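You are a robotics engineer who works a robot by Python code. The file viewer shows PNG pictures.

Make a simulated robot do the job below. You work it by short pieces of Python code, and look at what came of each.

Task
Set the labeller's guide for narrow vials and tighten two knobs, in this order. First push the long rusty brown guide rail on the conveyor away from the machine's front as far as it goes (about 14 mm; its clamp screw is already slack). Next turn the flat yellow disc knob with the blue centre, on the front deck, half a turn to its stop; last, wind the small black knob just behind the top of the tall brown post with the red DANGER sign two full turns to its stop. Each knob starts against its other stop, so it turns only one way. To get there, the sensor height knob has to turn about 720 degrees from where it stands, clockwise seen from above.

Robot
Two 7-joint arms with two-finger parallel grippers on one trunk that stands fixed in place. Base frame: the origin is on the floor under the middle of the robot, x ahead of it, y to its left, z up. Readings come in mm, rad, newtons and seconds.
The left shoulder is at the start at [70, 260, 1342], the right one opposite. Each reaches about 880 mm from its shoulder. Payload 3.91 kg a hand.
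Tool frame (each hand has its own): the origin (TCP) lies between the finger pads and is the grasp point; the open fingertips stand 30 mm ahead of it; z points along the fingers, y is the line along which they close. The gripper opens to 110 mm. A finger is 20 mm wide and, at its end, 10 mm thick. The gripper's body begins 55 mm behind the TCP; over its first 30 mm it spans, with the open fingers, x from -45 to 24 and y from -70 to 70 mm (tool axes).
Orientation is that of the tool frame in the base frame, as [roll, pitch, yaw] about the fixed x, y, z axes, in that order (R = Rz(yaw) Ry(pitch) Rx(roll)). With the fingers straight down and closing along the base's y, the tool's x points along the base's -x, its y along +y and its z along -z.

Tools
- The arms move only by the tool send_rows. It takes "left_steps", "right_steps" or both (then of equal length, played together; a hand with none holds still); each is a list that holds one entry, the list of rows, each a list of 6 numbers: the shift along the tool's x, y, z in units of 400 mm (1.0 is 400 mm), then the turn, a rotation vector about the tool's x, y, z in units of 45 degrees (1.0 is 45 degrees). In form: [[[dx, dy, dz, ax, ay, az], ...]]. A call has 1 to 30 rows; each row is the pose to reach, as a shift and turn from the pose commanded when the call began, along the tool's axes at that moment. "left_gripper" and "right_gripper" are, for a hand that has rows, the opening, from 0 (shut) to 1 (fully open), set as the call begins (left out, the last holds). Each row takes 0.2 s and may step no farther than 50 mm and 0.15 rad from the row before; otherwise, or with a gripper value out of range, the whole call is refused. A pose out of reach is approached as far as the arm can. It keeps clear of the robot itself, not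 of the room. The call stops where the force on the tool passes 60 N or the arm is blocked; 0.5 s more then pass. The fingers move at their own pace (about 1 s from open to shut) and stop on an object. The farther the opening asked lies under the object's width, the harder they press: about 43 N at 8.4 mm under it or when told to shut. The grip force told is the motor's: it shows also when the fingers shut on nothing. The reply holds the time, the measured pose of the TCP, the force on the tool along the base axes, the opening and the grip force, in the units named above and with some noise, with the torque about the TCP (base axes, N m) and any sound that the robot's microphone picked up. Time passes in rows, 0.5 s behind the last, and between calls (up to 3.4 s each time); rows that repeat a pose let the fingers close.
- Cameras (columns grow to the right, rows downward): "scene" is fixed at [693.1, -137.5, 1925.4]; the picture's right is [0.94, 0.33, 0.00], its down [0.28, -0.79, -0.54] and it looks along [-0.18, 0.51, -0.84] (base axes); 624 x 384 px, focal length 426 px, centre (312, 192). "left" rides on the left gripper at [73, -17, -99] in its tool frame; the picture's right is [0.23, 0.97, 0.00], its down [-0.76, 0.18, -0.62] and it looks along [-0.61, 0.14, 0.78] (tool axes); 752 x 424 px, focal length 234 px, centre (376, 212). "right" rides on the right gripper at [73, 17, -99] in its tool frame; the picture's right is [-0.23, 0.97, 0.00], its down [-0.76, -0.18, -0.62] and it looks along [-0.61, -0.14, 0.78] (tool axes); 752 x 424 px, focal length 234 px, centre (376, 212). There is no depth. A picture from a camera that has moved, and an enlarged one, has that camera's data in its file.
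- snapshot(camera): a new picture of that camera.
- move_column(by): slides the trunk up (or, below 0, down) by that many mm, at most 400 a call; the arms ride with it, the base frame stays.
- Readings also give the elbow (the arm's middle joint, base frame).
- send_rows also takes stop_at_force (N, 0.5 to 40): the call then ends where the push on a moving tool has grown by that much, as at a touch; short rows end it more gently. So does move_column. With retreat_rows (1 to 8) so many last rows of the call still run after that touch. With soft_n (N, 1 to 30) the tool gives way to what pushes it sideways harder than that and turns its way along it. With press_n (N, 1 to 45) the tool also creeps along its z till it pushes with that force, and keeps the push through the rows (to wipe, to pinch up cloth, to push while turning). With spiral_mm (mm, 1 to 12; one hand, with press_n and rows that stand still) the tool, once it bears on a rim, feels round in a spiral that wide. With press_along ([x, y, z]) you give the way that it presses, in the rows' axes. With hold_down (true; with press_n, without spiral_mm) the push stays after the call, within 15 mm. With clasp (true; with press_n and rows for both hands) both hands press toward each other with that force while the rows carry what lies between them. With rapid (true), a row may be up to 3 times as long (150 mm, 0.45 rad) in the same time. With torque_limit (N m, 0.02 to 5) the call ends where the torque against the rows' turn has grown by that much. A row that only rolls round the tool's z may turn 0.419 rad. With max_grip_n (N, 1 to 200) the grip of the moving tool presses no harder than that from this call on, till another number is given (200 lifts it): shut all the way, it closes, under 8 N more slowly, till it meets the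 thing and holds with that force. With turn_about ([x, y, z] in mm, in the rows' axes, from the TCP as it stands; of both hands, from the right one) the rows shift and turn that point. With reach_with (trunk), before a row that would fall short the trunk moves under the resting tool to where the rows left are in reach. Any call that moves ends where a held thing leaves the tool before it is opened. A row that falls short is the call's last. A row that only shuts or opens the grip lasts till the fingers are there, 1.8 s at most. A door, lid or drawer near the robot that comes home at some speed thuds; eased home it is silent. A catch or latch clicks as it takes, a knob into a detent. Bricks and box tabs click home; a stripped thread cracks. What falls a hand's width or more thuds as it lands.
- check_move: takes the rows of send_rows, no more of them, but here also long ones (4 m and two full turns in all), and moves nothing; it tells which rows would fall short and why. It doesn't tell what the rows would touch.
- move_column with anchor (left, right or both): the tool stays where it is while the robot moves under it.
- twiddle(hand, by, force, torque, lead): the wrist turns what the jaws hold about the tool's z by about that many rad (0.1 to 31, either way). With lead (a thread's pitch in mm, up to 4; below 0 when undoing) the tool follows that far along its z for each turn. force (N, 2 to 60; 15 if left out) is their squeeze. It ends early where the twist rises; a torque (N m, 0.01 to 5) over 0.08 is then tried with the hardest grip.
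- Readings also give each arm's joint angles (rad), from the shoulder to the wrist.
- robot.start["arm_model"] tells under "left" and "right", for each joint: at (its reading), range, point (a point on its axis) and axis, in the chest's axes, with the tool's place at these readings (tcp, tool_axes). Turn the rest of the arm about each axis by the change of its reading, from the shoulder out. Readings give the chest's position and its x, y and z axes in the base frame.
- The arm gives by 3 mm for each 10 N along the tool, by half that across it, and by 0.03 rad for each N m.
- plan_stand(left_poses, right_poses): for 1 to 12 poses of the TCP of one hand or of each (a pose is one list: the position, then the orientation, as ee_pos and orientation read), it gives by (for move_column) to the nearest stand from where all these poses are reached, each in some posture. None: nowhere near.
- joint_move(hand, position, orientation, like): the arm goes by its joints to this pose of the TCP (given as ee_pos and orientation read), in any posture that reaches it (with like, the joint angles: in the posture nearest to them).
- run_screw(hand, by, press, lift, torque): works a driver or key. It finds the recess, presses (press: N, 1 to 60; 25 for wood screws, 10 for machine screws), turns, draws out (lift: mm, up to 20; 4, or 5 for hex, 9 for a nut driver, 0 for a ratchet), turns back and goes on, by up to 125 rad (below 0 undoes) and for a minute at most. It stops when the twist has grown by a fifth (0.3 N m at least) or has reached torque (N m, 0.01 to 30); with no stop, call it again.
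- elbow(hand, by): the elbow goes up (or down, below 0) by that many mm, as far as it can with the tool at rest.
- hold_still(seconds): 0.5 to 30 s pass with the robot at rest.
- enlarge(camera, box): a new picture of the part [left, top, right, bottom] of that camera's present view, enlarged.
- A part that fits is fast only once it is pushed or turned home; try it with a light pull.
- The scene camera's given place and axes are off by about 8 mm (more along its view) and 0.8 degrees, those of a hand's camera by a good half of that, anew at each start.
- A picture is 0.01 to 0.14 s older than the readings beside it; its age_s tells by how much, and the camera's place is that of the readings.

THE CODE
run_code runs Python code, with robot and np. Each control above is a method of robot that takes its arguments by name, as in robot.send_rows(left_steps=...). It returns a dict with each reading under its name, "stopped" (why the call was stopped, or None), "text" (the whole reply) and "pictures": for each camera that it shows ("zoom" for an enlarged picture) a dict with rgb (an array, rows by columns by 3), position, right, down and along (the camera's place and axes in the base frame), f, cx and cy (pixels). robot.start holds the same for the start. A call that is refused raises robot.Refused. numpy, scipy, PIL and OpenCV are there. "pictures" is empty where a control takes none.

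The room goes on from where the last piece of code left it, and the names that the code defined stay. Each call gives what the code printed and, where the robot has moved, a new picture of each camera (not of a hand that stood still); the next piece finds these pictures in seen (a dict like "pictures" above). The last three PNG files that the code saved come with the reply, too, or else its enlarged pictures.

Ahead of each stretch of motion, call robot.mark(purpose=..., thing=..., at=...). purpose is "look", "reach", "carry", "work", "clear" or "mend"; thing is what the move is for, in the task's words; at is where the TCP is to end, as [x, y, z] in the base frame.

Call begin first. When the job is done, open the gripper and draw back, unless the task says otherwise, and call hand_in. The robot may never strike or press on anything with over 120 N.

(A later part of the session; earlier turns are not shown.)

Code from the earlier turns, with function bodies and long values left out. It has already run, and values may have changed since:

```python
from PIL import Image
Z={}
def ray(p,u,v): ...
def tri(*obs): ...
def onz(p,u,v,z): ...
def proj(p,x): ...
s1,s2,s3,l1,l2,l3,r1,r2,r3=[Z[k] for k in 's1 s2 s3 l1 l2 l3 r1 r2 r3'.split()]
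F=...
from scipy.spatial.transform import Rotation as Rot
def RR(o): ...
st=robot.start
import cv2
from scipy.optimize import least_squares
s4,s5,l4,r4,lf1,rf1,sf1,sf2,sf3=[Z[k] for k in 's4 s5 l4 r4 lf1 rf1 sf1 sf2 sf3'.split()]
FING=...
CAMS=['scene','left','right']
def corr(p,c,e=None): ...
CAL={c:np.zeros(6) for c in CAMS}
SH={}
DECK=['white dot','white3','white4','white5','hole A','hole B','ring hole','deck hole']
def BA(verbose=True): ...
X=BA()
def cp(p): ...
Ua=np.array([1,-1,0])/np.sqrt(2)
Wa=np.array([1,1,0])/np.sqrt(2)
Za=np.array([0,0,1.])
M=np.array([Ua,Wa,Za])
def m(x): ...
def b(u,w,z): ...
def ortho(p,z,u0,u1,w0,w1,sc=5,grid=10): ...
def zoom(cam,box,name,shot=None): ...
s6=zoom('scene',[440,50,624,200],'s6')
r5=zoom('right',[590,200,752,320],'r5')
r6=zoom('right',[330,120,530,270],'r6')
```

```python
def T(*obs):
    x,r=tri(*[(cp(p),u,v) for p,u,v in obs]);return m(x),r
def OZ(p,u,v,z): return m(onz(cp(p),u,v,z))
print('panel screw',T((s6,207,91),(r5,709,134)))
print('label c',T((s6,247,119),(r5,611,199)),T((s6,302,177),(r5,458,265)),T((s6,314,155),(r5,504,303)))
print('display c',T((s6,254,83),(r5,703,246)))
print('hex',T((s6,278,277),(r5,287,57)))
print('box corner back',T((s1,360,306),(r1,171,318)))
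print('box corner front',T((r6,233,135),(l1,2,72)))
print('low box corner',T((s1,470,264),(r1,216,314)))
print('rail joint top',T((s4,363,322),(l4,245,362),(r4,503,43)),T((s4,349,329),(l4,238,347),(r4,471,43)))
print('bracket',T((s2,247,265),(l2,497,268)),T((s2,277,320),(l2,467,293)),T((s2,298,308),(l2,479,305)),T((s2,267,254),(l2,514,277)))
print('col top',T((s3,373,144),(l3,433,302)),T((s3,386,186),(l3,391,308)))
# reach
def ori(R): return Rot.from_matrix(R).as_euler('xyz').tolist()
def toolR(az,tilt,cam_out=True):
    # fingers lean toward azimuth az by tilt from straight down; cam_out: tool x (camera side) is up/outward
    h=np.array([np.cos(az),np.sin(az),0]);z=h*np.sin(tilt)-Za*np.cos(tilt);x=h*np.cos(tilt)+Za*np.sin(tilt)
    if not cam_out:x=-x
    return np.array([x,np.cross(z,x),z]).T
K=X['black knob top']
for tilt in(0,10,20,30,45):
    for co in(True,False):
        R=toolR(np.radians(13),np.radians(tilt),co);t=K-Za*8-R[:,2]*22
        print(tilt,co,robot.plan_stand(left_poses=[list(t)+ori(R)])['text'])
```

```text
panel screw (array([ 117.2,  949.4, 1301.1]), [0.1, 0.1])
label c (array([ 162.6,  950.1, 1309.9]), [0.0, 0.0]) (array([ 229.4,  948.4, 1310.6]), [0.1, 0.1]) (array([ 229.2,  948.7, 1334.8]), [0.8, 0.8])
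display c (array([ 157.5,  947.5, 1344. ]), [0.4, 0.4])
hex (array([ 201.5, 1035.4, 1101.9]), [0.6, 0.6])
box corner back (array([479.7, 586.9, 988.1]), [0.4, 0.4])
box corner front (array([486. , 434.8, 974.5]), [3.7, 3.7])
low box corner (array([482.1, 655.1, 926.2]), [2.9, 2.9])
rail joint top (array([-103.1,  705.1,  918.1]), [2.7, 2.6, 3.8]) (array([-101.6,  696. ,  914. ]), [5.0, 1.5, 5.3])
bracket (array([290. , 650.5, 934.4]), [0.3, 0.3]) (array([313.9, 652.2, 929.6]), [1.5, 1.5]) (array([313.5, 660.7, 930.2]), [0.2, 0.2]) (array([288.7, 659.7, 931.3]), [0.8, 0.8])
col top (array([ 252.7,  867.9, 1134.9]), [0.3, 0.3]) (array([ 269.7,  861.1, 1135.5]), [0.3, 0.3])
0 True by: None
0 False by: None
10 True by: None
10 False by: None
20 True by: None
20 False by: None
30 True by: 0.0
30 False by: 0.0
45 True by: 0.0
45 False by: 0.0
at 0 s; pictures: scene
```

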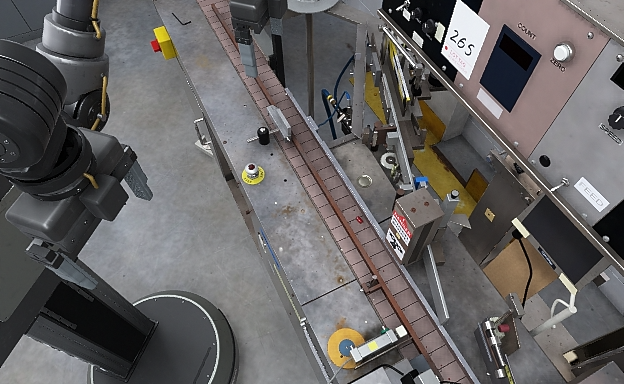

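```python
ims=[ortho(p,920,80,140,640,790,5) for p in (s5,l1,r2)]
Image.fromarray(np.hstack(ims)).save('o1.png')
AM=st['arm_model']
class Arm:
    def __init__(s,h):
        a=AM[h];s.q0=np.array(a['at']);s.rng=np.array(a['range']);s.P=np.array(a['point']);s.A=np.array(a['axis']);s.A/=np.linalg.norm(s.A,axis=1)[:,None]
        s.t=np.array(a['tcp']);U,_,Vt=np.linalg.svd(np.array(a['tool_axes']).T);s.R=U@Vt
    def fk(s,q,cz=1341.6,full=False):
        R=np.eye(3);t=np.array([0.4,0,cz]);Ps=[];As=[]
        for i in range(7):
            Ps.append(R@s.P[i]+t);As.append(R@s.A[i])
            a=s.A[i];th=q[i]-s.q0[i];Kx=np.array([[0,-a[2],a[1]],[a[2],0,-a[0]],[-a[1],a[0],0]])
            Ri=np.eye(3)+np.sin(th)*Kx+(1-np.cos(th))*Kx@Kx
            t=t+R@(s.P[i]-Ri@s.P[i]);R=R@Ri
        if full: return R@s.t+t,R@s.R,np.array(Ps),np.array(As)
        return R@s.t+t,R@s.R
    def ik(s,p,R,q,cz=1341.6,it=60,mid=0.0):
        q=np.array(q,float);lo,hi=s.rng[:,0]+.01,s.rng[:,1]-.01
        for k in range(it):
            t,Rc,Ps,As=s.fk(q,cz,True)
            e=np.r_[(p-t)/300,Rot.from_matrix(R@Rc.T).as_rotvec()]
            if np.linalg.norm(e)<3e-4 and (mid==0 or k>15): break
            J=np.vstack([np.cross(As,t-Ps).T/300,As.T]);act=np.ones(7)
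            for _ in range(4):
                Ja=J*act;Ji=Ja.T@np.linalg.inv(Ja@Ja.T+1e-4*np.eye(6));dq=Ji@e
                if mid and k<15: dq+=act*((np.eye(7)-Ji@Ja)@(-mid*((q-(lo+hi)/2)/((hi-lo)/2))**5))
                bad=((q<=lo)&(dq<0))|((q>=hi)&(dq>0))
                if not bad.any():break
                act[bad]=0
            n=np.abs(dq).max()
            q=np.clip(q+dq*min(1,.25/max(n,1e-9)),lo,hi)
        t,Rc=s.fk(q,cz)
        return q,np.linalg.norm(p-t),Rot.from_matrix(R@Rc.T).magnitude()
L=Arm('left')
print(L.fk(st['left_joint angles']))
rng=np.random.default_rng(0)
def sols(p,R,cz=1341.6,n=8,arm=L):
    out=[]
    for i in range(n):
        q,e,a=arm.ik(p,R,rng.uniform(arm.rng[:,0],arm.rng[:,1]),cz,80,mid=.1)
        if e<.5 and a<.003: out.append(q)
    return out
for cz in(1341,1270):
  for tilt in(30,40,50,60,75):
    print(cz,tilt,[(az,len(sols(K-Za*8-toolR(np.radians(az),np.radians(tilt))[:,2]*20,toolR(np.radians(az),np.radians(tilt)),cz,4))) for az in range(-60,100,10)])
```

```text
(array([ 393.7373483 ,  437.33236201, 1437.05010612]), array([[-9.99988816e-01,  3.33183952e-04,  4.71772492e-03],
       [ 3.26108591e-04,  9.99998821e-01, -1.50043003e-03],
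       [-4.71821928e-03, -1.49887476e-03, -9.99987746e-01]]))
1341 30 [(-60, 0), (-50, 0), (-40, 0), (-30, 0), (-20, 4), (-10, 1), (0, 1), (10, 1), (20, 4), (30, 1), (40, 3), (50, 2), (60, 0), (70, 0), (80, 0), (90, 0)]
1341 40 [(-60, 0), (-50, 0), (-40, 2), (-30, 3), (-20, 2), (-10, 3), (0, 1), (10, 4), (20, 3), (30, 2), (40, 3), (50, 4), (60, 2), (70, 0), (80, 0), (90, 0)]
1341 50 [(-60, 0), (-50, 0), (-40, 2), (-30, 2), (-20, 2), (-10, 3), (0, 3), (10, 1), (20, 2), (30, 2), (40, 2), (50, 3), (60, 2), (70, 2), (80, 0), (90, 0)]
1341 60 [(-60, 0), (-50, 0), (-40, 1), (-30, 3), (-20, 1), (-10, 1), (0, 2), (10, 4), (20, 3), (30, 1), (40, 2), (50, 2), (60, 3), (70, 0), (80, 0), (90, 0)]
1341 75 [(-60, 0), (-50, 0), (-40, 3), (-30, 4), (-20, 1), (-10, 3), (0, 3), (10, 2), (20, 4), (30, 2), (40, 1), (50, 1), (60, 1), (70, 3), (80, 0), (90, 0)]
1270 30 [(-60, 0), (-50, 0), (-40, 0), (-30, 0), (-20, 1), (-10, 1), (0, 4), (10, 0), (20, 1), (30, 1), (40, 3), (50, 2), (60, 2), (70, 0), (80, 0), (90, 0)]
1270 40 [(-60, 0), (-50, 0), (-40, 3), (-30, 2), (-20, 3), (-10, 3), (0, 3), (10, 1), (20, 2), (30, 3), (40, 2), (50, 4), (60, 1), (70, 0), (80, 0), (90, 0)]
1270 50 [(-60, 0), (-50, 0), (-40, 1), (-30, 2), (-20, 4), (-10, 3), (0, 2), (10, 2), (20, 1), (30, 2), (40, 3), (50, 3), (60, 3), (70, 2), (80, 0), (90, 0)]
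1270 60 [(-60, 0), (-50, 0), (-40, 2), (-30, 4), (-20, 3), (-10, 4), (0, 2), (10, 2), (20, 2), (30, 3), (40, 3), (50, 2), (60, 3), (70, 3), (80, 0), (90, 0)]
1270 75 [(-60, 0), (-50, 0), (-40, 2), (-30, 2), (-20, 1), (-10, 4), (0, 1), (10, 4), (20, 1), (30, 3), (40, 1), (50, 2), (60, 2), (70, 2), (80, 0), (90, 0)]
at 0 s; pictures: o1.png
```

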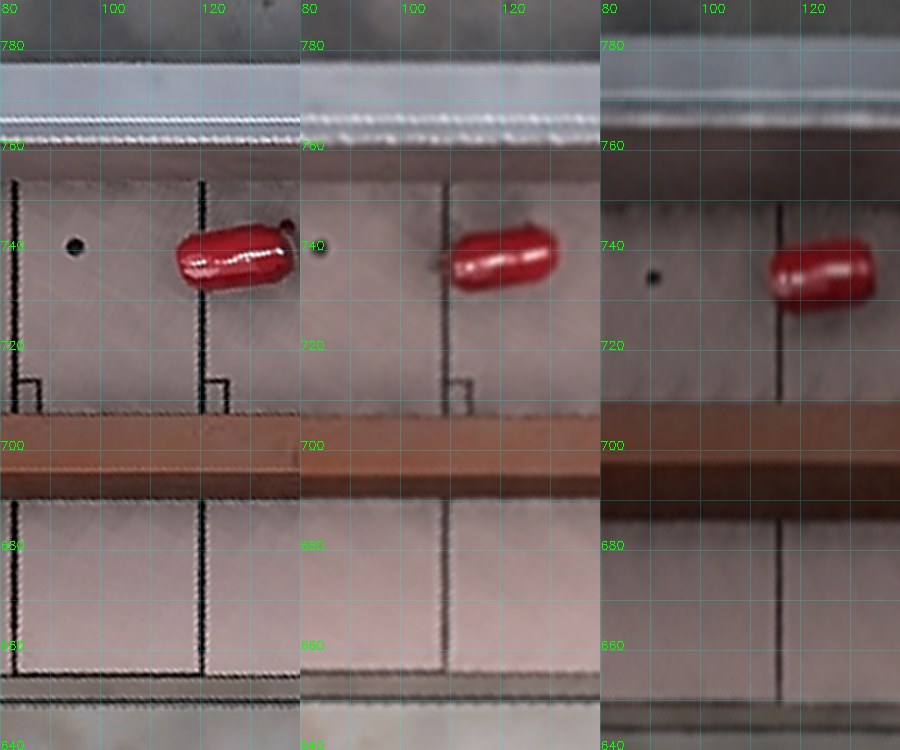

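```python
from scipy.spatial.transform import Slerp
def down(maz): return toolR(np.radians(maz-45),0)   # camera side toward machine azimuth maz
CMD={'p':np.array(st['left_ee_pos']),'R':RR(st['left_orientation'])}
def rows_for(poses,base=None):
    p0,R0=base or (CMD['p'],CMD['R'])
    return [list(map(float,np.r_[R0.T@(p-p0)/400,Rot.from_matrix(R0.T@R).as_rotvec()/(np.pi/4)])) for p,R in poses]
def path(wps,step=40,astep=.13,ease=True,start=None,smooth=0):
    # wps: list of (p,R); resampled, optionally corner-rounded, eased at the ends
    pts=[start or (CMD['p'],CMD['R'])]+list(wps)
    d=[0]
    for (p,R),(q,S) in zip(pts,pts[1:]): d.append(d[-1]+max(np.linalg.norm(q-p)/step,Rot.from_matrix(R.T@S).magnitude()/astep,1e-3))
    d=np.array(d);sl=Slerp(d,Rot.from_matrix([R for _,R in pts]));P=np.array([p for p,_ in pts])
    n=int(np.ceil(d[-1]+(2 if ease else 0)))
    v=np.ones(n)
    if ease and n>=4: v[0]=v[-1]=1/3;v[1]=v[-2]=2/3
    s=np.cumsum(v)/v.sum()*d[-1];s[-1]=d[-1]
    def pos(t):
        h=min(smooth,t,d[-1]-t);ts=np.linspace(t-h,t+h,21)
        return np.array([np.interp(ts,d,P[:,i]).mean() for i in range(3)])
    return [(pos(t),sl(t).as_matrix()) for t in s]
DC=np.array([400.5,551.5])
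def discpose(a,z,r=33): return (b(DC[0]+r*np.cos(np.radians(a)),DC[1]+r*np.sin(np.radians(a)),z),down(a-90))
def knobpose(az,tilt=45,up=0,back=0):
    R=toolR(np.radians(az),np.radians(tilt));return (K+Za*(0.5+up)-R[:,2]*(20+back),R)
W=[(b(130,672,1000),down(180)),(b(130,672,942),down(180)),(b(130,698,942),down(180)),(b(150,660,1000),down(180)),discpose(285,1000)]+[discpose(a,940) for a in(285,240,195,150,100)]+[discpose(100,1100),(b(300,680,1250),toolR(np.radians(20),np.radians(25))),knobpose(60,back=50)]+[knobpose(a) for a in(60,35,10,-15,-35)]
q=np.array(st['left_joint angles']);prev=(CMD['p'],CMD['R'])
for w_ in W:
    for p,R in path([w_],start=prev,ease=False): q,e,a=L.ik(p,R,q,mid=.01)
    prev=w_;print(m(w_[0]),q.round(2),round(e,1),round(a,3),L.fk(q,full=True)[2][3].round())
print(robot.check_move(left_steps=[rows_for(W[:10])])['text'])
```

```text
[ 130.  672. 1000.] [-1.14  2.56  0.42  1.64 -0.61  0.28  1.79] 26.2 0.048 [ 375.  459. 1450.]
[130. 672. 942.] [-1.14  2.56  0.29  1.71 -0.44  0.2   1.82] 65.0 0.09 [ 374.  462. 1448.]
[130. 698. 942.] [-1.14  2.56  0.27  1.65 -0.42  0.24  1.79] 69.9 0.097 [ 374.  462. 1448.]
[ 150.  660. 1000.] [-1.14  2.56  0.47  1.67 -0.63  0.25  1.81] 34.5 0.065 [ 376.  457. 1451.]
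[ 409.   519.6 1000. ] [-1.14  2.56  0.75  1.75 -0.54  0.25  2.18] 189.7 0.402 [ 377.  452. 1457.]
[409.  519.6 940. ] [-1.14  2.56  0.64  1.82 -0.44  0.15  2.21] 220.6 0.399 [ 377.  454. 1455.]
[384.  522.9 940. ] [-1.14  2.56  0.62  1.83 -0.44  0.15  1.43] 203.9 0.376 [ 377.  454. 1454.]
[368.6 543.  940. ] [-1.14  2.56  0.6   1.81 -0.44  0.15  0.62] 192.3 0.357 [ 376.  455. 1454.]
[371.9 568.  940. ] [-1.14  2.56  0.59  1.77 -0.44  0.17 -0.18] 193.1 0.354 [ 376.  455. 1453.]
[394.8 584.  940. ] [-1.14  2.56  0.6   1.74 -0.44  0.17 -1.07] 207.8 0.372 [ 376.  455. 1454.]
[ 394.8  584.  1100. ] [-1.14  2.56  0.99  1.7  -0.87  0.24 -1.03] 138.1 0.323 [ 377.  448. 1463.]
[ 300.  680. 1250.] [-1.14  2.56  1.32  1.51 -1.33 -0.07 -0.33] 38.7 0.111 [ 375.  444. 1473.]
[ 277.7  827.  1201.1] [-1.14  2.56  1.    1.36 -1.21 -0.35  0.1 ] 88.8 0.252 [ 377.  447. 1464.]
[ 268.5  861.2 1165.7] [-1.14  2.56  0.87  1.33 -1.07 -0.31  0.08] 96.5 0.255 [ 377.  449. 1460.]
[ 262.4  860.9 1165.7] [-1.14  2.56  0.77  1.32 -0.81 -0.28 -0.27] 54.0 0.117 [ 377.  451. 1458.]
[ 256.8  863.2 1165.7] [-1.14  2.56  0.62  1.25 -0.47 -0.08 -0.62] 19.4 0.026 [ 377.  454. 1454.]
[ 252.6  867.8 1165.7] [-1.14  2.56  0.39  1.12 -0.04  0.27 -0.85] 12.5 0.01 [ 375.  459. 1450.]
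[ 251.   872.4 1165.7] [-1.14  2.56  0.24  1.03  0.26  0.52 -0.96] 33.4 0.05 [ 373.  463. 1447.]
left hand would fall short: row 1, 2, 3, 4, 5, 6, 7, 8, 9, 10 (row 1: joint 1, 2 at its end (1 is at the shoulder); short by 31.0 mm and 0.052 rad; another posture of the arm reaches the last pose; with reach_with the robot looks for a place from which the rows are in reach)
at 0 s; pictures: scene
```

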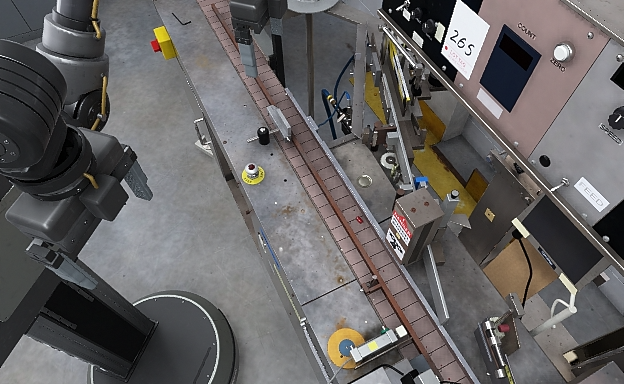

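```python
S=sols(*W[0],n=20)
for q in S: print(q.round(2),L.fk(q,full=True)[2][3].round())
q=S[0]
for cz in (1341.6,1270):
  q=S[0];prev=W[0];print('cz',cz)
  for w_ in W:
    for p,R in path([w_],start=prev,ease=False): q,e,a=L.ik(p,R,q,cz,mid=.02)
    prev=w_;print(m(w_[0]),q.round(2),round(e,1),round(a,3),L.fk(q,cz,full=True)[2][3].round())
```

```text
[ 1.79 -0.14  2.34  1.5   0.85  0.27  2.55] [ 444.  230. 1404.]
[ 1.5  -0.26  1.73  1.38  1.38 -0.03  2.81] [ 442.  191. 1312.]
[ 1.43  0.75 -1.58  1.36 -1.44 -0.08  1.39] [ 365.  496. 1299.]
[ 1.88 -0.05  2.56  1.53  0.61  0.34  2.43] [ 439.  260. 1432.]
[ 1.84  0.61 -2.45  1.5  -0.86  0.27  1.67] [ 386.  462. 1403.]
[ 1.42  0.75 -1.56  1.36 -1.46 -0.09  1.38] [ 365.  495. 1296.]
[ 1.42  0.75 -1.56  1.36 -1.46 -0.09  1.38] [ 365.  495. 1296.]
[ 1.65 -0.22  2.03  1.44  1.14  0.14  2.7 ] [ 445.  203. 1359.]
[ 1.45  0.75 -1.63  1.37 -1.42 -0.06  1.4 ] [ 366.  496. 1304.]
cz 1341.6
[ 130.  672. 1000.] [ 1.79 -0.14  2.32  1.5   0.87  0.26  2.56] 0.0 0.0 [ 444.  228. 1402.]
[130. 672. 942.] [ 1.65 -0.13  2.32  1.4   0.85  0.2   2.61] 0.0 0.0 [ 449.  234. 1352.]
[130. 698. 942.] [ 1.63 -0.07  2.31  1.27  0.87  0.26  2.65] 0.0 0.0 [ 450.  258. 1344.]
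[ 150.  660. 1000.] [ 1.76 -0.21  2.27  1.48  0.92  0.24  2.64] 0.0 0.0 [ 442.  206. 1394.]
[ 409.   519.6 1000. ] [ 1.8  -0.39  2.56  1.26  0.8   0.31  2.99] 79.8 0.298 [ 423.  131. 1396.]
[409.  519.6 940. ] [ 1.67 -0.39  2.56  1.18  0.72  0.27  2.99] 74.9 0.309 [ 427.  131. 1352.]
[384.  522.9 940. ] [ 1.57 -0.39  2.56  0.81  0.76  0.62  2.72] 7.7 0.023 [ 427.  131. 1315.]
[368.6 543.  940. ] [ 1.6  -0.39  2.56  0.92  0.73  0.55  1.85] 1.8 0.005 [ 427.  131. 1328.]
[371.9 568.  940. ] [ 1.45 -0.33  2.17  0.56  1.1   0.46  1.45] 0.0 0.0 [ 432.  163. 1281.]
[394.8 584.  940. ] [ 1.41 -0.19  2.56  0.32  0.88  0.85  0.41] 4.7 0.014 [ 436.  204. 1256.]
[ 394.8  584.  1100. ] [ 1.72 -0.25  2.46  0.51  1.23  0.81  0.62] 0.0 0.0 [ 441.  187. 1375.]
[ 300.  680. 1250.] [ 2.23 -0.39  2.43  1.42  0.7   0.4   0.79] 0.0 0.0 [ 367.  134. 1542.]
[ 277.7  827.  1201.1] [ 1.82 -0.29  2.18  0.9   0.34  0.66  1.46] 0.0 0.0 [ 433.  176. 1416.]
[ 268.5  861.2 1165.7] [ 1.71 -0.17  2.13  0.69  0.38  0.69  1.52] 0.0 0.0 [ 446.  220. 1377.]
[ 262.4  860.9 1165.7] [ 1.71 -0.26  1.9   1.02  0.62  0.09  1.28] 0.0 0.0 [ 441.  191. 1385.]
[ 256.8  863.2 1165.7] [ 1.69 -0.17  1.78  1.05  0.86 -0.31  0.91] 0.0 0.0 [ 446.  226. 1381.]
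[ 252.6  867.8 1165.7] [ 1.66  0.06  1.71  0.72  1.12 -0.51  0.6 ] 0.0 0.0 [ 445.  315. 1371.]
[ 251.   872.4 1165.7] [ 1.55  0.29  1.09  0.16  0.86 -1.07  1.08] 0.0 0.0 [ 425.  396. 1350.]
cz 1270
[ 130.  672. 1000.] [ 1.93 -0.17  2.28  1.57  0.92  0.36  2.54] 0.0 0.0 [ 431.  220. 1383.]
[130. 672. 942.] [ 1.8  -0.16  2.29  1.51  0.9   0.27  2.57] 0.0 0.0 [ 442.  224. 1338.]
[130. 698. 942.] [ 1.78 -0.1   2.28  1.39  0.92  0.32  2.6 ] 0.0 0.0 [ 445.  247. 1330.]
[ 150.  660. 1000.] [ 1.91 -0.22  2.26  1.56  0.97  0.34  2.6 ] 0.0 0.0 [ 430.  200. 1377.]
[ 409.   519.6 1000. ] [ 1.94 -0.39  2.56  1.34  0.87  0.37  2.99] 85.5 0.293 [ 412.  131. 1374.]
[409.  519.6 940. ] [ 1.82 -0.39  2.56  1.27  0.81  0.32  2.99] 80.8 0.297 [ 422.  131. 1333.]
[384.  522.9 940. ] [ 1.7  -0.39  2.56  0.86  0.9   0.67  2.77] 14.2 0.044 [ 427.  131. 1292.]
[368.6 543.  940. ] [ 1.74 -0.39  2.56  0.98  0.85  0.61  1.88] 8.4 0.026 [ 426.  131. 1306.]
[371.9 568.  940. ] [ 1.68 -0.39  2.38  0.87  0.99  0.55  1.22] 0.0 0.0 [ 429.  136. 1288.]
[394.8 584.  940. ] [ 1.54 -0.21  2.46  0.37  1.1   0.8   0.58] 0.0 0.0 [ 443.  199. 1234.]
[ 394.8  584.  1100. ] [ 1.77 -0.16  2.56  0.3   1.46  0.98  0.85] 9.4 0.023 [ 444.  216. 1319.]
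[ 300.  680. 1250.] [ 2.27 -0.39  2.28  1.29  0.92  0.5   0.92] 0.0 0.0 [ 357.  137. 1486.]
[ 277.7  827.  1201.1] [ 1.9  -0.27  2.1   0.83  0.52  0.74  1.52] 0.0 0.0 [ 427.  184. 1377.]
[ 268.5  861.2 1165.7] [ 1.8  -0.16  2.07  0.65  0.54  0.76  1.57] 0.0 0.0 [ 441.  228. 1343.]
[ 262.4  860.9 1165.7] [ 1.8  -0.25  1.82  0.99  0.75  0.14  1.3 ] 0.0 0.0 [ 436.  195. 1349.]
[ 256.8  863.2 1165.7] [ 1.8  -0.16  1.74  1.01  0.97 -0.24  0.9 ] 0.0 0.0 [ 440.  231. 1351.]
[ 252.6  867.8 1165.7] [ 1.79  0.09  1.72  0.66  1.21 -0.4   0.61] 0.0 0.0 [ 437.  326. 1345.]
[ 251.   872.4 1165.7] [ 1.66  0.29  0.94  0.15  0.87 -1.18  1.18] 0.0 0.0 [ 422.  393. 1319.]
at 0 s; pictures: none, as the robot has not moved
```

```python
for cz in (1341.6,1270):
  q=np.array([1.7,.7,-2.1,1.45,-1.1,.15,1.55]);prev=W[0];print('cz',cz)
  for w_ in W:
    for p,R in path([w_],start=prev,ease=False): q,e,a=L.ik(p,R,q,cz,mid=.02)
    prev=w_;print(m(w_[0]),q.round(2),round(e,1),round(a,3),L.fk(q,cz,full=True)[2][3].round())
```

```text
cz 1341.6
[ 130.  672. 1000.] [ 1.68  0.71 -2.09  1.44 -1.14  0.14  1.53] 0.0 0.0 [ 375.  485. 1359.]
[130. 672. 942.] [ 1.53  0.68 -2.04  1.35 -1.08  0.08  1.47] 0.0 0.0 [ 380.  478. 1316.]
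[130. 698. 942.] [ 1.52  0.66 -2.03  1.21 -1.09  0.13  1.38] 0.0 0.0 [ 384.  471. 1311.]
[ 150.  660. 1000.] [ 1.62  0.68 -1.96  1.42 -1.22  0.09  1.53] 0.0 0.0 [ 383.  476. 1344.]
[ 409.   519.6 1000. ] [ 1.53 -0.16 -2.07  0.54 -1.27  0.4   1.82] 0.0 0.0 [ 438.  172. 1313.]
[409.  519.6 940. ] [ 1.42 -0.24 -2.32  0.4  -1.1   0.57  1.89] 0.0 0.0 [ 425.  148. 1268.]
[384.  522.9 940. ] [ 1.49 -0.07 -2.17  0.74 -1.08  0.36  1.19] 0.0 0.0 [ 443.  207. 1293.]
[368.6 543.  940. ] [ 1.5  -0.02 -2.17  0.79 -1.07  0.35  0.39] 0.0 0.0 [ 446.  228. 1296.]
[371.9 568.  940. ] [ 1.48 -0.07 -2.28  0.61 -1.05  0.49 -0.46] 0.0 0.0 [ 443.  210. 1286.]
[394.8 584.  940. ] [ 1.44 -0.18 -2.56  0.4  -0.89  0.78 -1.24] 7.8 0.021 [ 433.  177. 1266.]
[ 394.8  584.  1100. ] [ 1.75 -0.13 -2.42  0.59 -1.16  0.81 -1.36] 0.0 0.0 [ 441.  191. 1385.]
[ 300.  680. 1250.] [ 2.04  0.38 -1.98  1.27 -1.32  0.07 -0.35] 0.0 0.0 [ 400.  372. 1493.]
[ 277.7  827.  1201.1] [ 1.78  0.02 -2.56  0.45 -1.23  0.18 -0.02] 4.3 0.006 [ 446.  252. 1394.]
[ 268.5  861.2 1165.7] [ 1.72  0.08 -2.56  0.45 -1.14  0.16 -0.01] 17.2 0.029 [ 449.  272. 1373.]
[ 262.4  860.9 1165.7] [ 1.79  0.41 -2.12  0.89 -0.98 -0.27 -0.45] 0.0 0.0 [ 422.  388. 1403.]
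[ 256.8  863.2 1165.7] [ 1.76  0.65 -1.96  1.08 -0.76 -0.2  -0.95] 0.0 0.0 [ 386.  466. 1391.]
[ 252.6  867.8 1165.7] [ 1.7   0.72 -1.87  0.94 -0.66  0.17 -1.45] 0.0 0.0 [ 373.  487. 1373.]
[ 251.   872.4 1165.7] [ 1.67  0.59 -1.97  0.54 -0.64  0.7  -1.8 ] 0.0 0.0 [ 400.  447. 1363.]
cz 1270
[ 130.  672. 1000.] [ 1.83  0.72 -2.08  1.51 -1.24  0.21  1.55] 0.0 0.0 [ 365.  491. 1332.]
[130. 672. 942.] [ 1.7   0.72 -2.07  1.45 -1.17  0.14  1.53] 0.0 0.0 [ 373.  488. 1294.]
[130. 698. 942.] [ 1.68  0.7  -2.07  1.33 -1.18  0.18  1.43] 0.0 0.0 [ 378.  482. 1290.]
[ 150.  660. 1000.] [ 1.79  0.69 -2.01  1.49 -1.29  0.19  1.58] 0.0 0.0 [ 376.  479. 1324.]
[ 409.   519.6 1000. ] [ 1.69 -0.12 -2.09  0.72 -1.29  0.48  1.92] 0.0 0.0 [ 442.  189. 1301.]
[409.  519.6 940. ] [ 1.58 -0.14 -2.13  0.64 -1.22  0.45  1.91] 0.0 0.0 [ 441.  180. 1258.]
[384.  522.9 940. ] [ 1.64 -0.02 -2.13  0.91 -1.15  0.38  1.26] 0.0 0.0 [ 448.  226. 1278.]
[368.6 543.  940. ] [ 1.65  0.03 -2.16  0.96 -1.11  0.4   0.48] 0.0 0.0 [ 449.  245. 1284.]
[371.9 568.  940. ] [ 1.64 -0.   -2.23  0.82 -1.1   0.49 -0.39] 0.0 0.0 [ 449.  234. 1277.]
[394.8 584.  940. ] [ 1.6  -0.14 -2.5   0.55 -0.98  0.78 -1.25] 0.0 0.0 [ 443.  188. 1256.]
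[ 394.8  584.  1100. ] [ 1.89 -0.15 -2.53  0.65 -1.13  0.98 -1.32] 0.0 0.0 [ 431.  187. 1362.]
[ 300.  680. 1250.] [ 2.18  0.31 -2.08  1.16 -1.34  0.25 -0.42] 0.0 0.0 [ 382.  349. 1467.]
[ 277.7  827.  1201.1] [ 1.82 -0.03 -2.56  0.25 -1.33  0.27 -0.22] 10.1 0.014 [ 443.  233. 1338.]
[ 268.5  861.2 1165.7] [ 1.76  0.03 -2.56  0.25 -1.24  0.25 -0.2 ] 18.3 0.031 [ 447.  253. 1316.]
[ 262.4  860.9 1165.7] [ 1.82  0.43 -1.84  0.8  -1.15 -0.37 -0.64] 0.0 0.0 [ 418.  391. 1350.]
[ 256.8  863.2 1165.7] [ 1.81  0.65 -1.77  1.02 -0.95 -0.22 -1.06] 0.0 0.0 [ 383.  464. 1340.]
[ 252.6  867.8 1165.7] [ 1.78  0.7  -1.74  0.88 -0.86  0.17 -1.54] 0.0 0.0 [ 374.  480. 1330.]
[ 251.   872.4 1165.7] [ 1.78  0.52 -2.01  0.41 -0.8   0.81 -1.86] 0.0 0.0 [ 407.  425. 1329.]
at 0 s; pictures: none, as the robot has not moved
```

```python
def tipR(maz,lean): return toolR(np.radians(maz-45),np.radians(lean))
def tippose(u,w,z,R,loc=(-10,0,30)): return (b(u,w,z)-R@np.array(loc,float),R)
Rr=tipR(90,15)
q0=np.array(st['left_joint angles'])
for tgt in [(140,655,1000),(100,620,1080)]:
  for seed in ([1.5,.75,-1.6,1.36,-1.3,-.1,0],[1.7,.7,-2.1,1.45,-1.1,.15,0]):
    P1=tippose(*tgt,Rr)
    q1,e,a=L.ik(*P1,seed);print(tgt,q1.round(2),e,a)
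    for s in np.linspace(0,1,11):
        t,R,Ps,_=L.fk(q0+(q1-q0)*s,full=True);print('  ',round(s,1),'tcp',m(t),'z',(M@R[:,2]).round(2),'wrist',m(Ps[5]),'elbow',m(Ps[3]))
```

```text
(140, 655, 1000) [ 1.54  0.75 -1.7   1.66 -1.46 -0.3   0.14] 0.05188856884712646 0.00011907065897604188
   0.0 tcp [ -30.8  587.7 1437.1] z [ 0.  0. -1.] wrist [ -31.7  587.3 1627. ] elbow [-224.3  423.6 1657.7]
   0.1 tcp [-116.3  630.2 1411.1] z [ 0.11  0.04 -0.99] wrist [-136.8  623.2 1599.9] elbow [-301.8  430.2 1619.8]
   0.2 tcp [-182.   656.5 1354.9] z [ 0.19  0.04 -0.98] wrist [-217.4  649.5 1541.5] elbow [-361.4  440.7 1564.3]
   0.3 tcp [-215.8  670.4 1278.5] z [ 0.24  0.   -0.97] wrist [-262.1  669.7 1462.8] elbow [-398.   457.2 1498.1]
   0.4 tcp [-213.4  675.2 1195.7] z [ 0.28 -0.05 -0.96] wrist [-266.3  685.1 1377.9] elbow [-408.9  480.3 1429.4]
   0.5 tcp [-178.9  673.1 1119.9] z [ 0.28 -0.11 -0.95] wrist [-232.7  694.7 1300.8] elbow [-394.1  508.9 1366.7]
   0.6 tcp [-121.8  666.2 1060.5] z [ 0.25 -0.16 -0.95] wrist [-169.9  696.4 1241.8] elbow [-356.4  540.3 1317.6]
   0.7 tcp [ -53.5  657.3 1021.9] z [ 0.19 -0.16 -0.97] wrist [ -89.9  688.  1205.8] elbow [-300.6  570.4 1287.7]
   0.8 tcp [  16.3  650.3 1004.6] z [ 0.11 -0.1  -0.99] wrist [  -5.2  668.8 1192.5] elbow [-232.8  594.8 1280. ]
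   0.9 tcp [  81.5  649.3 1007.8] z [ 0.04  0.04 -1.  ] wrist [  73.7  640.7 1197.5] elbow [-159.9  609.3 1294.4]
   1.0 tcp [ 140.   656.9 1031.6] z [-0.    0.26 -0.97] wrist [ 140.   607.7 1215.1] elbow [ -88.4  610.1 1328.2]
(140, 655, 1000) [ 1.77  0.68 -2.12  1.71 -1.19 -0.16  0.22] 0.002535360946509792 7.806597422372831e-06
   0.0 tcp [ -30.8  587.7 1437.1] z [ 0.  0. -1.] wrist [ -31.7  587.3 1627. ] elbow [-224.3  423.6 1657.7]
   0.1 tcp [-122.3  630.5 1407.1] z [ 0.13  0.02 -0.99] wrist [-146.4  625.8 1595.5] elbow [-308.   427.7 1617.7]
   0.2 tcp [-188.   654.8 1342.5] z [ 0.23  0.01 -0.97] wrist [-231.5  652.9 1527.4] elbow [-370.8  437.3 1557.5]
   0.3 tcp [-213.8  665.5 1257. ] z [ 0.31 -0.04 -0.95] wrist [-272.6  672.7 1437.5] elbow [-406.5  454.9 1486.2]
   0.4 tcp [-197.3  665.8 1168.4] z [ 0.36 -0.11 -0.93] wrist [-265.9  686.6 1344.4] elbow [-412.6  481.  1414.5]
   0.5 tcp [-147.3  657.9 1092.2] z [ 0.37 -0.18 -0.91] wrist [-217.8  693.1 1265.1] elbow [-390.1  513.6 1353.1]
   0.6 tcp [ -78.8  644.1 1037. ] z [ 0.33 -0.24 -0.91] wrist [-142.4  689.7 1210.1] elbow [-343.7  548.5 1310.9]
   0.7 tcp [  -7.7  629.7 1004.5] z [ 0.26 -0.24 -0.94] wrist [ -56.5  675.6 1182.2] elbow [-280.5  580.4 1293.3]
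   0.8 tcp [ 54.9 622.1 992.6] z [ 0.16 -0.16 -0.97] wrist [  24.8  653.2 1177.6] elbow [-208.7  603.6 1302.1]
   0.9 tcp [ 103.9  629.6 1000.4] z [ 0.06  0.01 -1.  ] wrist [  91.7  628.2 1190. ] elbow [-136.5  613.1 1335.3]
   1.0 tcp [ 140.   656.9 1031.6] z [-0.    0.26 -0.97] wrist [ 140.   607.7 1215.1] elbow [ -71.   605.  1387.7]
(100, 620, 1080) [ 1.87  0.81 -1.93  1.98 -1.45 -0.11  0.36] 0.0024153118487319977 3.1943856086199114e-06
   0.0 tcp [ -30.8  587.7 1437.1] z [ 0.  0. -1.] wrist [ -31.7  587.3 1627. ] elbow [-224.3  423.6 1657.7]
   0.1 tcp [-122.   619.7 1411.6] z [ 0.1   0.03 -0.99] wrist [-141.7  615.  1600.5] elbow [-307.4  422.6 1621.6]
   0.2 tcp [-186.6  635.1 1355. ] z [ 0.19  0.01 -0.98] wrist [-222.8  633.8 1541.5] elbow [-370.9  428.  1565.8]
   0.3 tcp [-213.1  640.  1280.6] z [ 0.26 -0.04 -0.96] wrist [-263.2  648.2 1463.7] elbow [-409.3  442.5 1498.8]
   0.4 tcp [-200.6  638.  1204.6] z [ 0.31 -0.11 -0.94] wrist [-259.9  659.4 1383.9] elbow [-419.9  466.8 1431.1]
   0.5 tcp [-157.5  631.  1140.8] z [ 0.32 -0.18 -0.93] wrist [-218.9  665.5 1317.3] elbow [-403.6  499.  1373. ]
   0.6 tcp [ -97.1  620.6 1096.7] z [ 0.29 -0.23 -0.93] wrist [-152.7  663.5 1273.2] elbow [-364.5  535.1 1333.1]
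   0.7 tcp [ -33.2  609.6 1073.4] z [ 0.23 -0.22 -0.95] wrist [ -76.1  651.1 1253.9] elbow [-309.1  569.5 1317.3]
   0.8 tcp [  23.8  602.9 1069. ] z [ 0.14 -0.14 -0.98] wrist [  -2.9  628.8 1255.3] elbow [-245.3  596.2 1327.4]
   0.9 tcp [  68.6  605.8 1081.3] z [ 0.06  0.03 -1.  ] wrist [  57.3  600.7 1270.9] elbow [-180.8  609.7 1361.6]
   1.0 tcp [ 100.   621.9 1111.6] z [ 0.    0.26 -0.97] wrist [ 100.   572.7 1295.1] elbow [-122.5  605.8 1415.1]
(100, 620, 1080) [ 1.96  0.79 -2.08  1.99 -1.35 -0.08  0.37] 0.001340631816408936 3.7709854419158383e-06
   0.0 tcp [ -30.8  587.7 1437.1] z [ 0.  0. -1.] wrist [ -31.7  587.3 1627. ] elbow [-224.3  423.6 1657.7]
   0.1 tcp [-124.1  620.3 1410.4] z [ 0.11  0.02 -0.99] wrist [-145.3  616.  1599.2] elbow [-309.8  421.8 1620.7]
   0.2 tcp [-188.5  635.6 1350.9] z [ 0.21  0.   -0.98] wrist [-227.9  635.2 1536.8] elbow [-374.6  426.9 1562.9]
   0.3 tcp [-211.8  639.9 1273.3] z [ 0.29 -0.05 -0.96] wrist [-266.7  649.9 1455. ] elbow [-412.5  442.  1493.8]
   0.4 tcp [-194.   636.9 1195.6] z [ 0.34 -0.13 -0.93] wrist [-259.1  661.  1372.5] elbow [-421.1  467.7 1424.9]
   0.5 tcp [-145.1  628.2 1132.1] z [ 0.36 -0.2  -0.91] wrist [-212.7  666.3 1305.5] elbow [-401.7  501.5 1367.4]
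   0.6 tcp [ -80.6  615.4 1089.8] z [ 0.32 -0.25 -0.91] wrist [-141.9  662.5 1263.3] elbow [-359.4  538.8 1330.4]
   0.7 tcp [ -15.8  602.2 1068.8] z [ 0.25 -0.24 -0.94] wrist [ -63.4  647.9 1246.9] elbow [-301.5  573.5 1319.5]
   0.8 tcp [  38.4  594.8 1065.9] z [ 0.16 -0.15 -0.98] wrist [   8.3  624.3 1251.1] elbow [-236.7  599.  1336.1]
   0.9 tcp [  77.2  600.1 1079.3] z [ 0.07  0.02 -1.  ] wrist [  64.   596.9 1268.8] elbow [-173.3  609.4 1377.3]
   1.0 tcp [ 100.   621.9 1111.6] z [ 0.    0.26 -0.97] wrist [ 100.   572.7 1295.1] elbow [-118.3  600.7 1437. ]
at 0 s; pictures: none, as the robot has not moved
```

```python
def show(r):
    p=np.array(r['left_ee_pos']);R=RR(r['left_orientation'])
    print('t',r['time'],'stopped',r['stopped'],'tcp',m(p),'cmd',m(CMD['p']),'rot err',(M@Rot.from_matrix(R@CMD['R'].T).as_rotvec()).round(3),'F',m(r['left_contact_force']),'T',(M@r['left_ft_torque']).round(2),'grip',r['left_grip_width'],r['left_grip_force'],'q',r['left_joint angles'],'chest',r['chest position'])
    ex=[l for l in r['text'].split('\n') if not l.startswith(('time','left_','right_','trunk','chest'))]
    if ex: print(ex)
P1=tippose(150,640,1040,Rr)
q1,e,a=L.ik(*P1,[1.8,.75,-2.05,1.8,-1.25,-.1,.3]);print(q1,e)
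robot.mark(purpose='reach',thing='long rusty brown guide rail',at=P1[0].tolist())
r=robot.joint_move(hand='left',position=P1[0].tolist(),orientation=ori(P1[1]),like=q1.tolist())
CMD['p'],CMD['R']=P1
show(r)
```

```text
[ 1.8271917   0.67047677 -2.05582569  1.76273878 -1.28904035 -0.11535254
  0.28161962] 0.0031584476473674288
t 5.2 stopped None tcp [ 149.5  641.2 1071.2] cmd [ 150.   641.9 1071.6] rot err [-0.004  0.003  0.002] F [ 0.  -0.6 -0.4] T [ 0.03 -0.03 -0.03] grip 109.9 0.1 q [1.841, 0.663, -2.08, 1.759, -1.274, -0.101, 0.284] chest [0.5, -0.1, 1341.7]
at 5 s; pictures: scene, left
```

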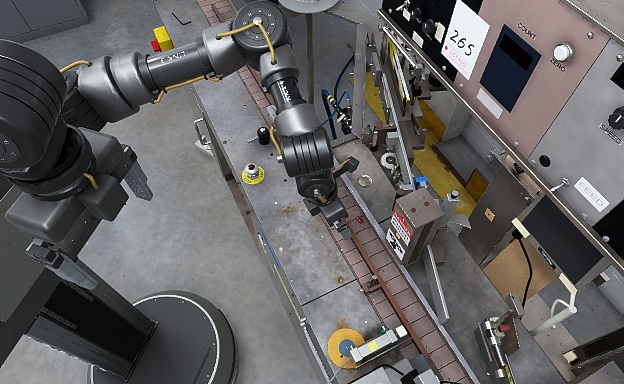

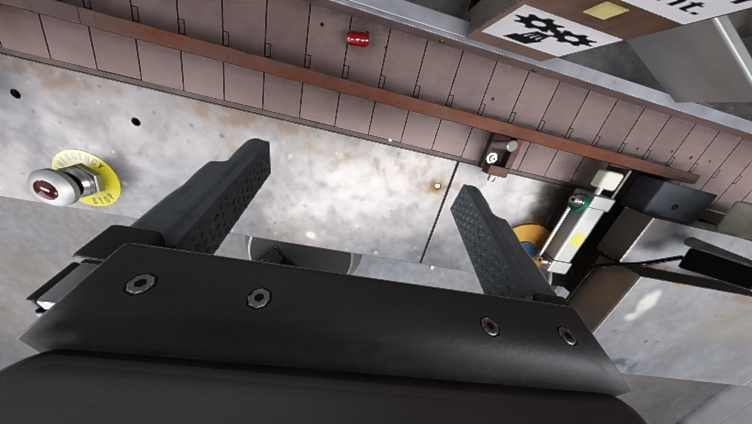

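```python
a1=zoom('left',[370,85,560,205],'a1','left1')
a2=zoom('left',[470,155,670,285],'a2','left1')
a3=zoom('left',[0,10,300,180],'a3','left1')
for nm,p in(('a1',a1),('a2',a2),('a3',a3)):
    print(nm,{n:proj(cp(p),x).round(1).tolist() for n,x in X.items() if (lambda v:0<v[0]<752 and 0<v[1]<424)(proj(cp(p),x))})
```

```text
a1 {'deck hole': [288.0, 356.8], 'white dot': [586.6, 410.9], 'white dot belt': [549.3, 275.2], 'white dot 2': [120.2, 192.4], 'red dot': [484.0, 46.9], 'clamp post top': [554.2, 213.7], 'clamp screw': [484.5, 256.7]}
a2 {'disc screw': [231.8, 321.5], 'disc hole': [227.9, 357.5], 'white dot': [228.0, 151.0], 'white dot belt': [193.6, 25.7], 'clamp screw': [133.8, 8.6], 'yellow sq': [408.0, 273.9], 'white cube': [507.9, 77.6], 'nipple': [297.3, 349.4], 'nipple2': [406.3, 152.4], 'cable in': [321.4, 371.6], 'plate corner': [351.2, 381.3], 'plate corner2': [578.6, 48.1]}
a3 {'hole A': [44.6, 206.9], 'hole B': [344.0, 277.6], 'white4': [285.7, 351.8], 'ring hole': [629.2, 335.8]}
at 5 s; pictures: 041_zoom.png, 042_zoom.png, 043_zoom.png
```

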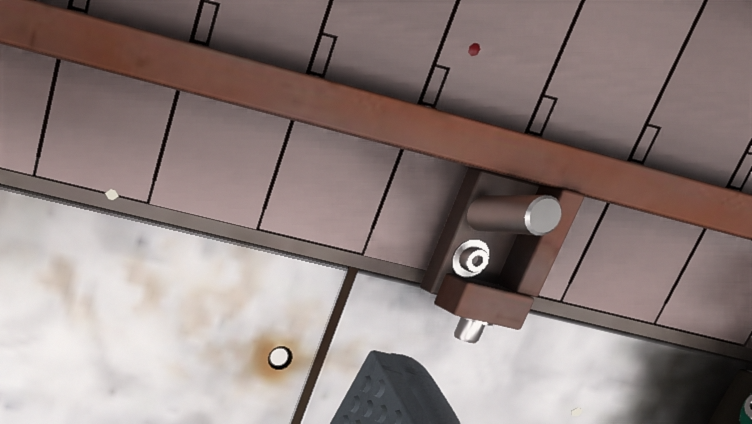

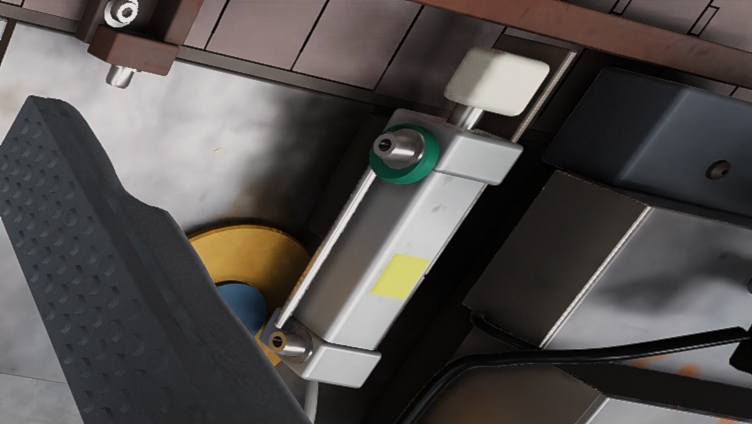

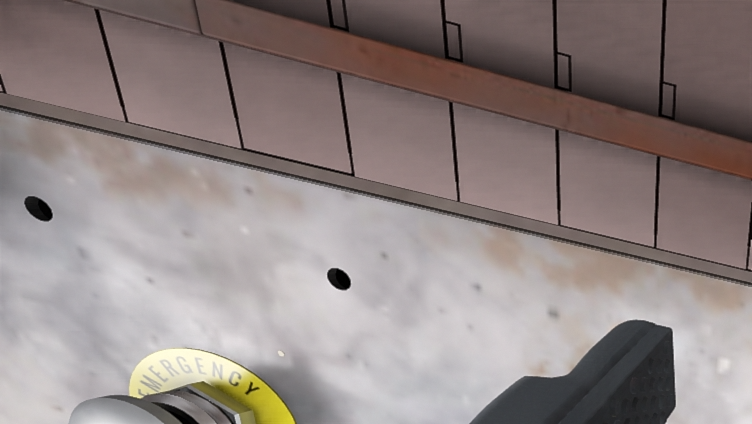

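```python
for n,o in {'deck hole':(a1,280,357.5),'white dot':(a1,576.5,412),'white dot 2':(a1,111.5,194.5),'red dot':(a1,474.5,49),'clamp post top':(a1,543,215),'clamp screw':(a1,477,259),
'yellow sq':(a2,401.5,276),'hole A':(a3,38.5,209),'hole B':(a3,339,279),'white4':(a3,281,353)}.items(): F[n].append(o)
F['nipple']=[(l2,160,235),(a2,278,342)]
for k in('nipple2','white cube'): F.pop(k)
X=BA(False)
for c in CAMS: print(c,CAL[c][:3].round(1),np.degrees(CAL[c][3:]).round(2))
print({k:v.round(3) for k,v in SH.items()})
for n in ['disc screw','disc hole','deck hole','red dot','black knob top','nipple','yellow sq','post c1','post c3']: print(n,m(X[n]))
print('rail front',T((a1,292,120),(a1,292,120)) if 0 else '',OZ(a1,292,120,925),OZ(a1,320,75,925))
rail0=zoom('scene',[320,240,424,304],'rail0')
railA0=zoom('scene',[235,95,365,175],'railA0')
```

```text
scene [-3.5 -9.4 10.7] [-0.24 -0.54  0.94]
left [2.  0.8 8.2] [ 0.04  0.34 -0.29]
right [2.7 3.  7.4] [-0.18 -0.04  0.08]
{'left0': array([-0.034, -0.175, -0.113,  0.001, -0.   ,  0.001]), 'right0': array([-0.055, -0.051,  0.036, -0.   , -0.   , -0.001]), 'left1': array([ 0.256, -0.09 , -0.026, -0.   ,  0.001,  0.   ])}
disc screw [399.4 551.1 912.2]
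disc hole [410.5 531.3 908.9]
deck hole [248.6 617.6 902.7]
red dot [275.  725.5 902.8]
black knob top [ 264.   874.3 1149.8]
nipple [403.3 558.2 936.7]
yellow sq [427.3 598.9 944.1]
post c1 [ 214.5  760.2 1132.6]
post c3 [ 291.4  833.6 1132.4]
rail front  [218.7 692.3 925. ] [222.6 705.6 925. ]
at 5 s; pictures: 044_zoom.png, 045_zoom.png
```

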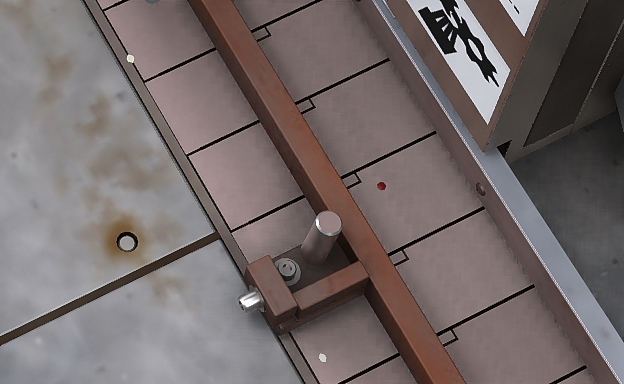

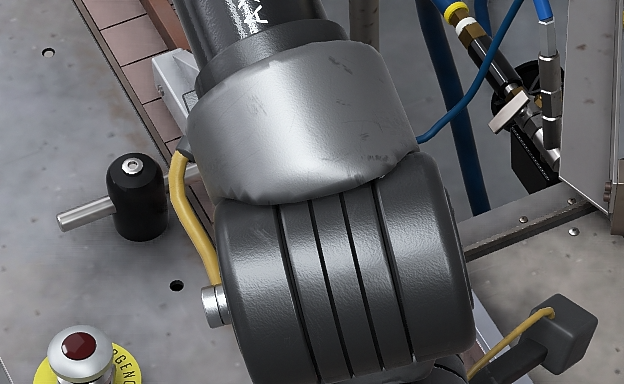

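```python
ro=T((s3,96,131),(l1,568,234));print('roller',ro);assert ro[0][1]>800
def send(poses,grip=None,**kw):
    if grip is not None: kw['left_gripper']=grip
    r=robot.send_rows(left_steps=[rows_for(poses)],**kw)
    if r['stopped'] is None and not any(k in kw for k in('press_n','soft_n')): CMD['p'],CMD['R']=poses[-1]
    else: CMD['p'],CMD['R']=np.array(r['left_ee_pos']),RR(r['left_orientation'])
    show(r);return r
P2=tippose(170,685,913.5,Rr,(10,0,30))
ps=path([tippose(168,678,945,Rr,(10,0,30)),P2],step=25,smooth=.8)
print(len(ps),robot.check_move(left_steps=[rows_for(ps)])['text'])
robot.mark(purpose='reach',thing='long rusty brown guide rail',at=P2[0].tolist())
r=send(ps,0.0)
```

```text
roller (array([135.6, 849.4, 992.7]), [0.0, 0.0])
8 every row is in reach
t 7.2 stopped None tcp [169.4 666.2 939. ] cmd [170.  667.6 939.9] rot err [-0.001  0.006  0.001] F [0.6 0.2 0.6] T [-0.01 -0.01  0.01] grip 0.0 33.1 q [1.567, 0.562, -2.145, 1.449, -1.035, -0.195, 0.124] chest [0.6, 0.1, 1341.4]
["left joints allow a turn about the tool's z of: [3.316, -3.142]"]
at 7 s; pictures: scene, left
```

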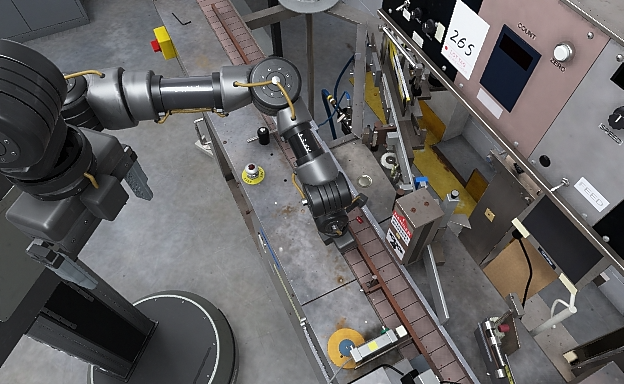

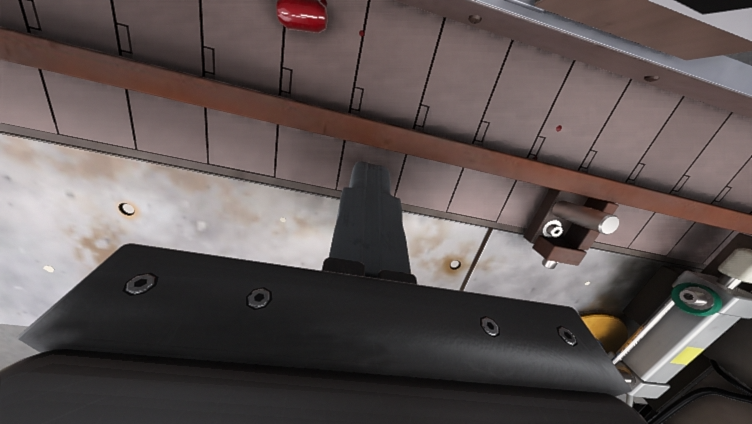

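```python
b0=dict(seen['left']);b0['cam']='left';b0['shot']='left2'
ps=[(CMD['p']+Wa*d,CMD['R']) for d in [3,6,9,12,15,18,20,22,23.5,25,26.5,28,29.5]]
robot.mark(purpose='work',thing='long rusty brown guide rail',at=(CMD['p']+Wa*24).tolist())
r=send(ps,stop_at_force=22)
```

```text
t 10.1 stopped None tcp [169.6 691.3 940.4] cmd [170.  697.1 939.9] rot err [-0.011  0.006 -0.002] F [ -2.4 -10.5   0.5] T [-0.29  0.01  0.03] grip 0.0 33.3 q [1.562, 0.56, -2.149, 1.337, -1.011, -0.129, 0.026] chest [-2.4, -1.1, 1342.4]
["left joints allow a turn about the tool's z of: [3.142, -3.316]"]
at 10 s; pictures: scene, left
```

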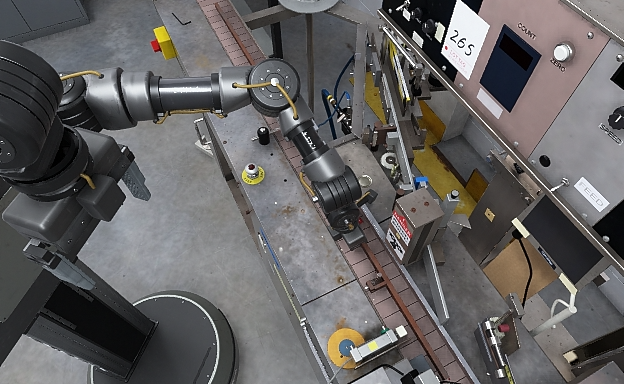

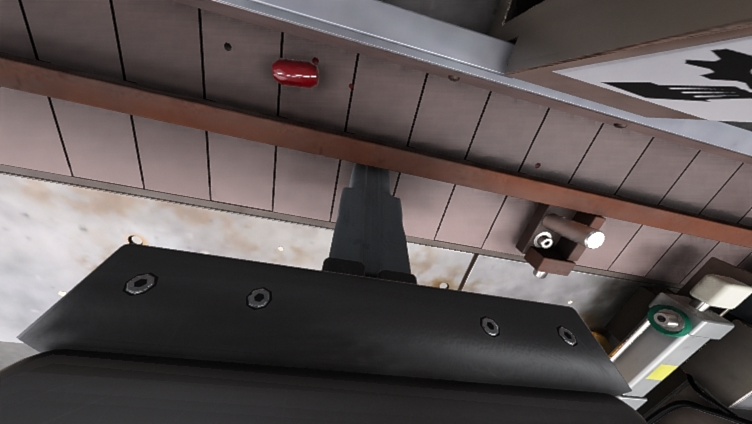

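```python
rail1=zoom('scene',[320,240,424,304],'rail1')
ims=[ortho(p,924,270,340,640,740,7) for p in (rail0,rail1)]
Image.fromarray(np.hstack(ims)).save('o1.png')
def railedge(p):
    im=ortho(p,924,322,336,680,735,10,grid=1000).astype(float)
    red=(im[...,0]/(im[...,2]+1)).mean(1);ws=735-np.arange(len(red))/10
    th=(red.max()+np.median(red[:60]))/2;i=np.where(red>th)[0];return ws[i[0]],ws[i[-1]]
print(railedge(rail0),railedge(rail1))
```

```text
(np.float64(702.8), np.float64(688.0)) (np.float64(717.2), np.float64(701.7))
at 10 s; pictures: o1.png
```

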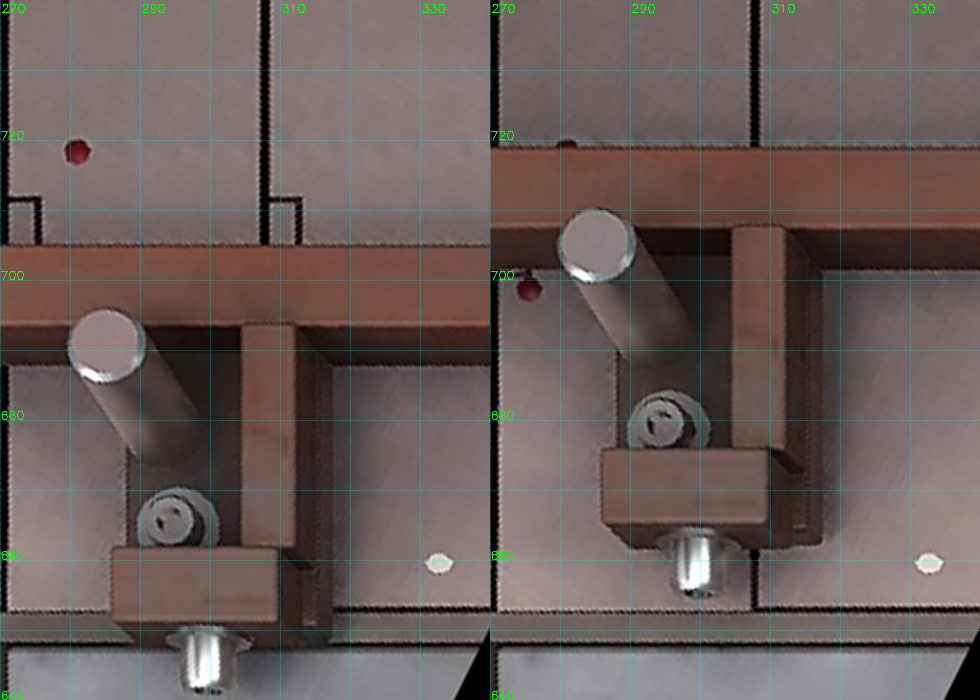

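```python
robot.mark(purpose='work',thing='long rusty brown guide rail',at=(CMD['p']-Wa*4).tolist())
r=send([(CMD['p']+Wa*d,CMD['R']) for d in (1.5,3)],stop_at_force=15)
rail2=zoom('scene',[320,240,424,304],'rail2');print(railedge(rail2))
d0=zoom('scene',[305,316,409,380],'d0')
```

```text
t 10.8 stopped None tcp [169.7 691.6 940.5] cmd [170.  700.1 939.9] rot err [-0.016  0.006 -0.005] F [ -2.5 -15.4   0.2] T [-0.43  0.11  0.06] grip 0.0 32.9 q [1.56, 0.559, -2.149, 1.326, -1.011, -0.119, 0.017] chest [-2.4, -2.0, 1342.1]
["left joints allow a turn about the tool's z of: [3.142, -3.316]"]
(np.float64(717.1), np.float64(701.7))
at 11 s; pictures: scene, 053_zoom.png, 054_zoom.png
```

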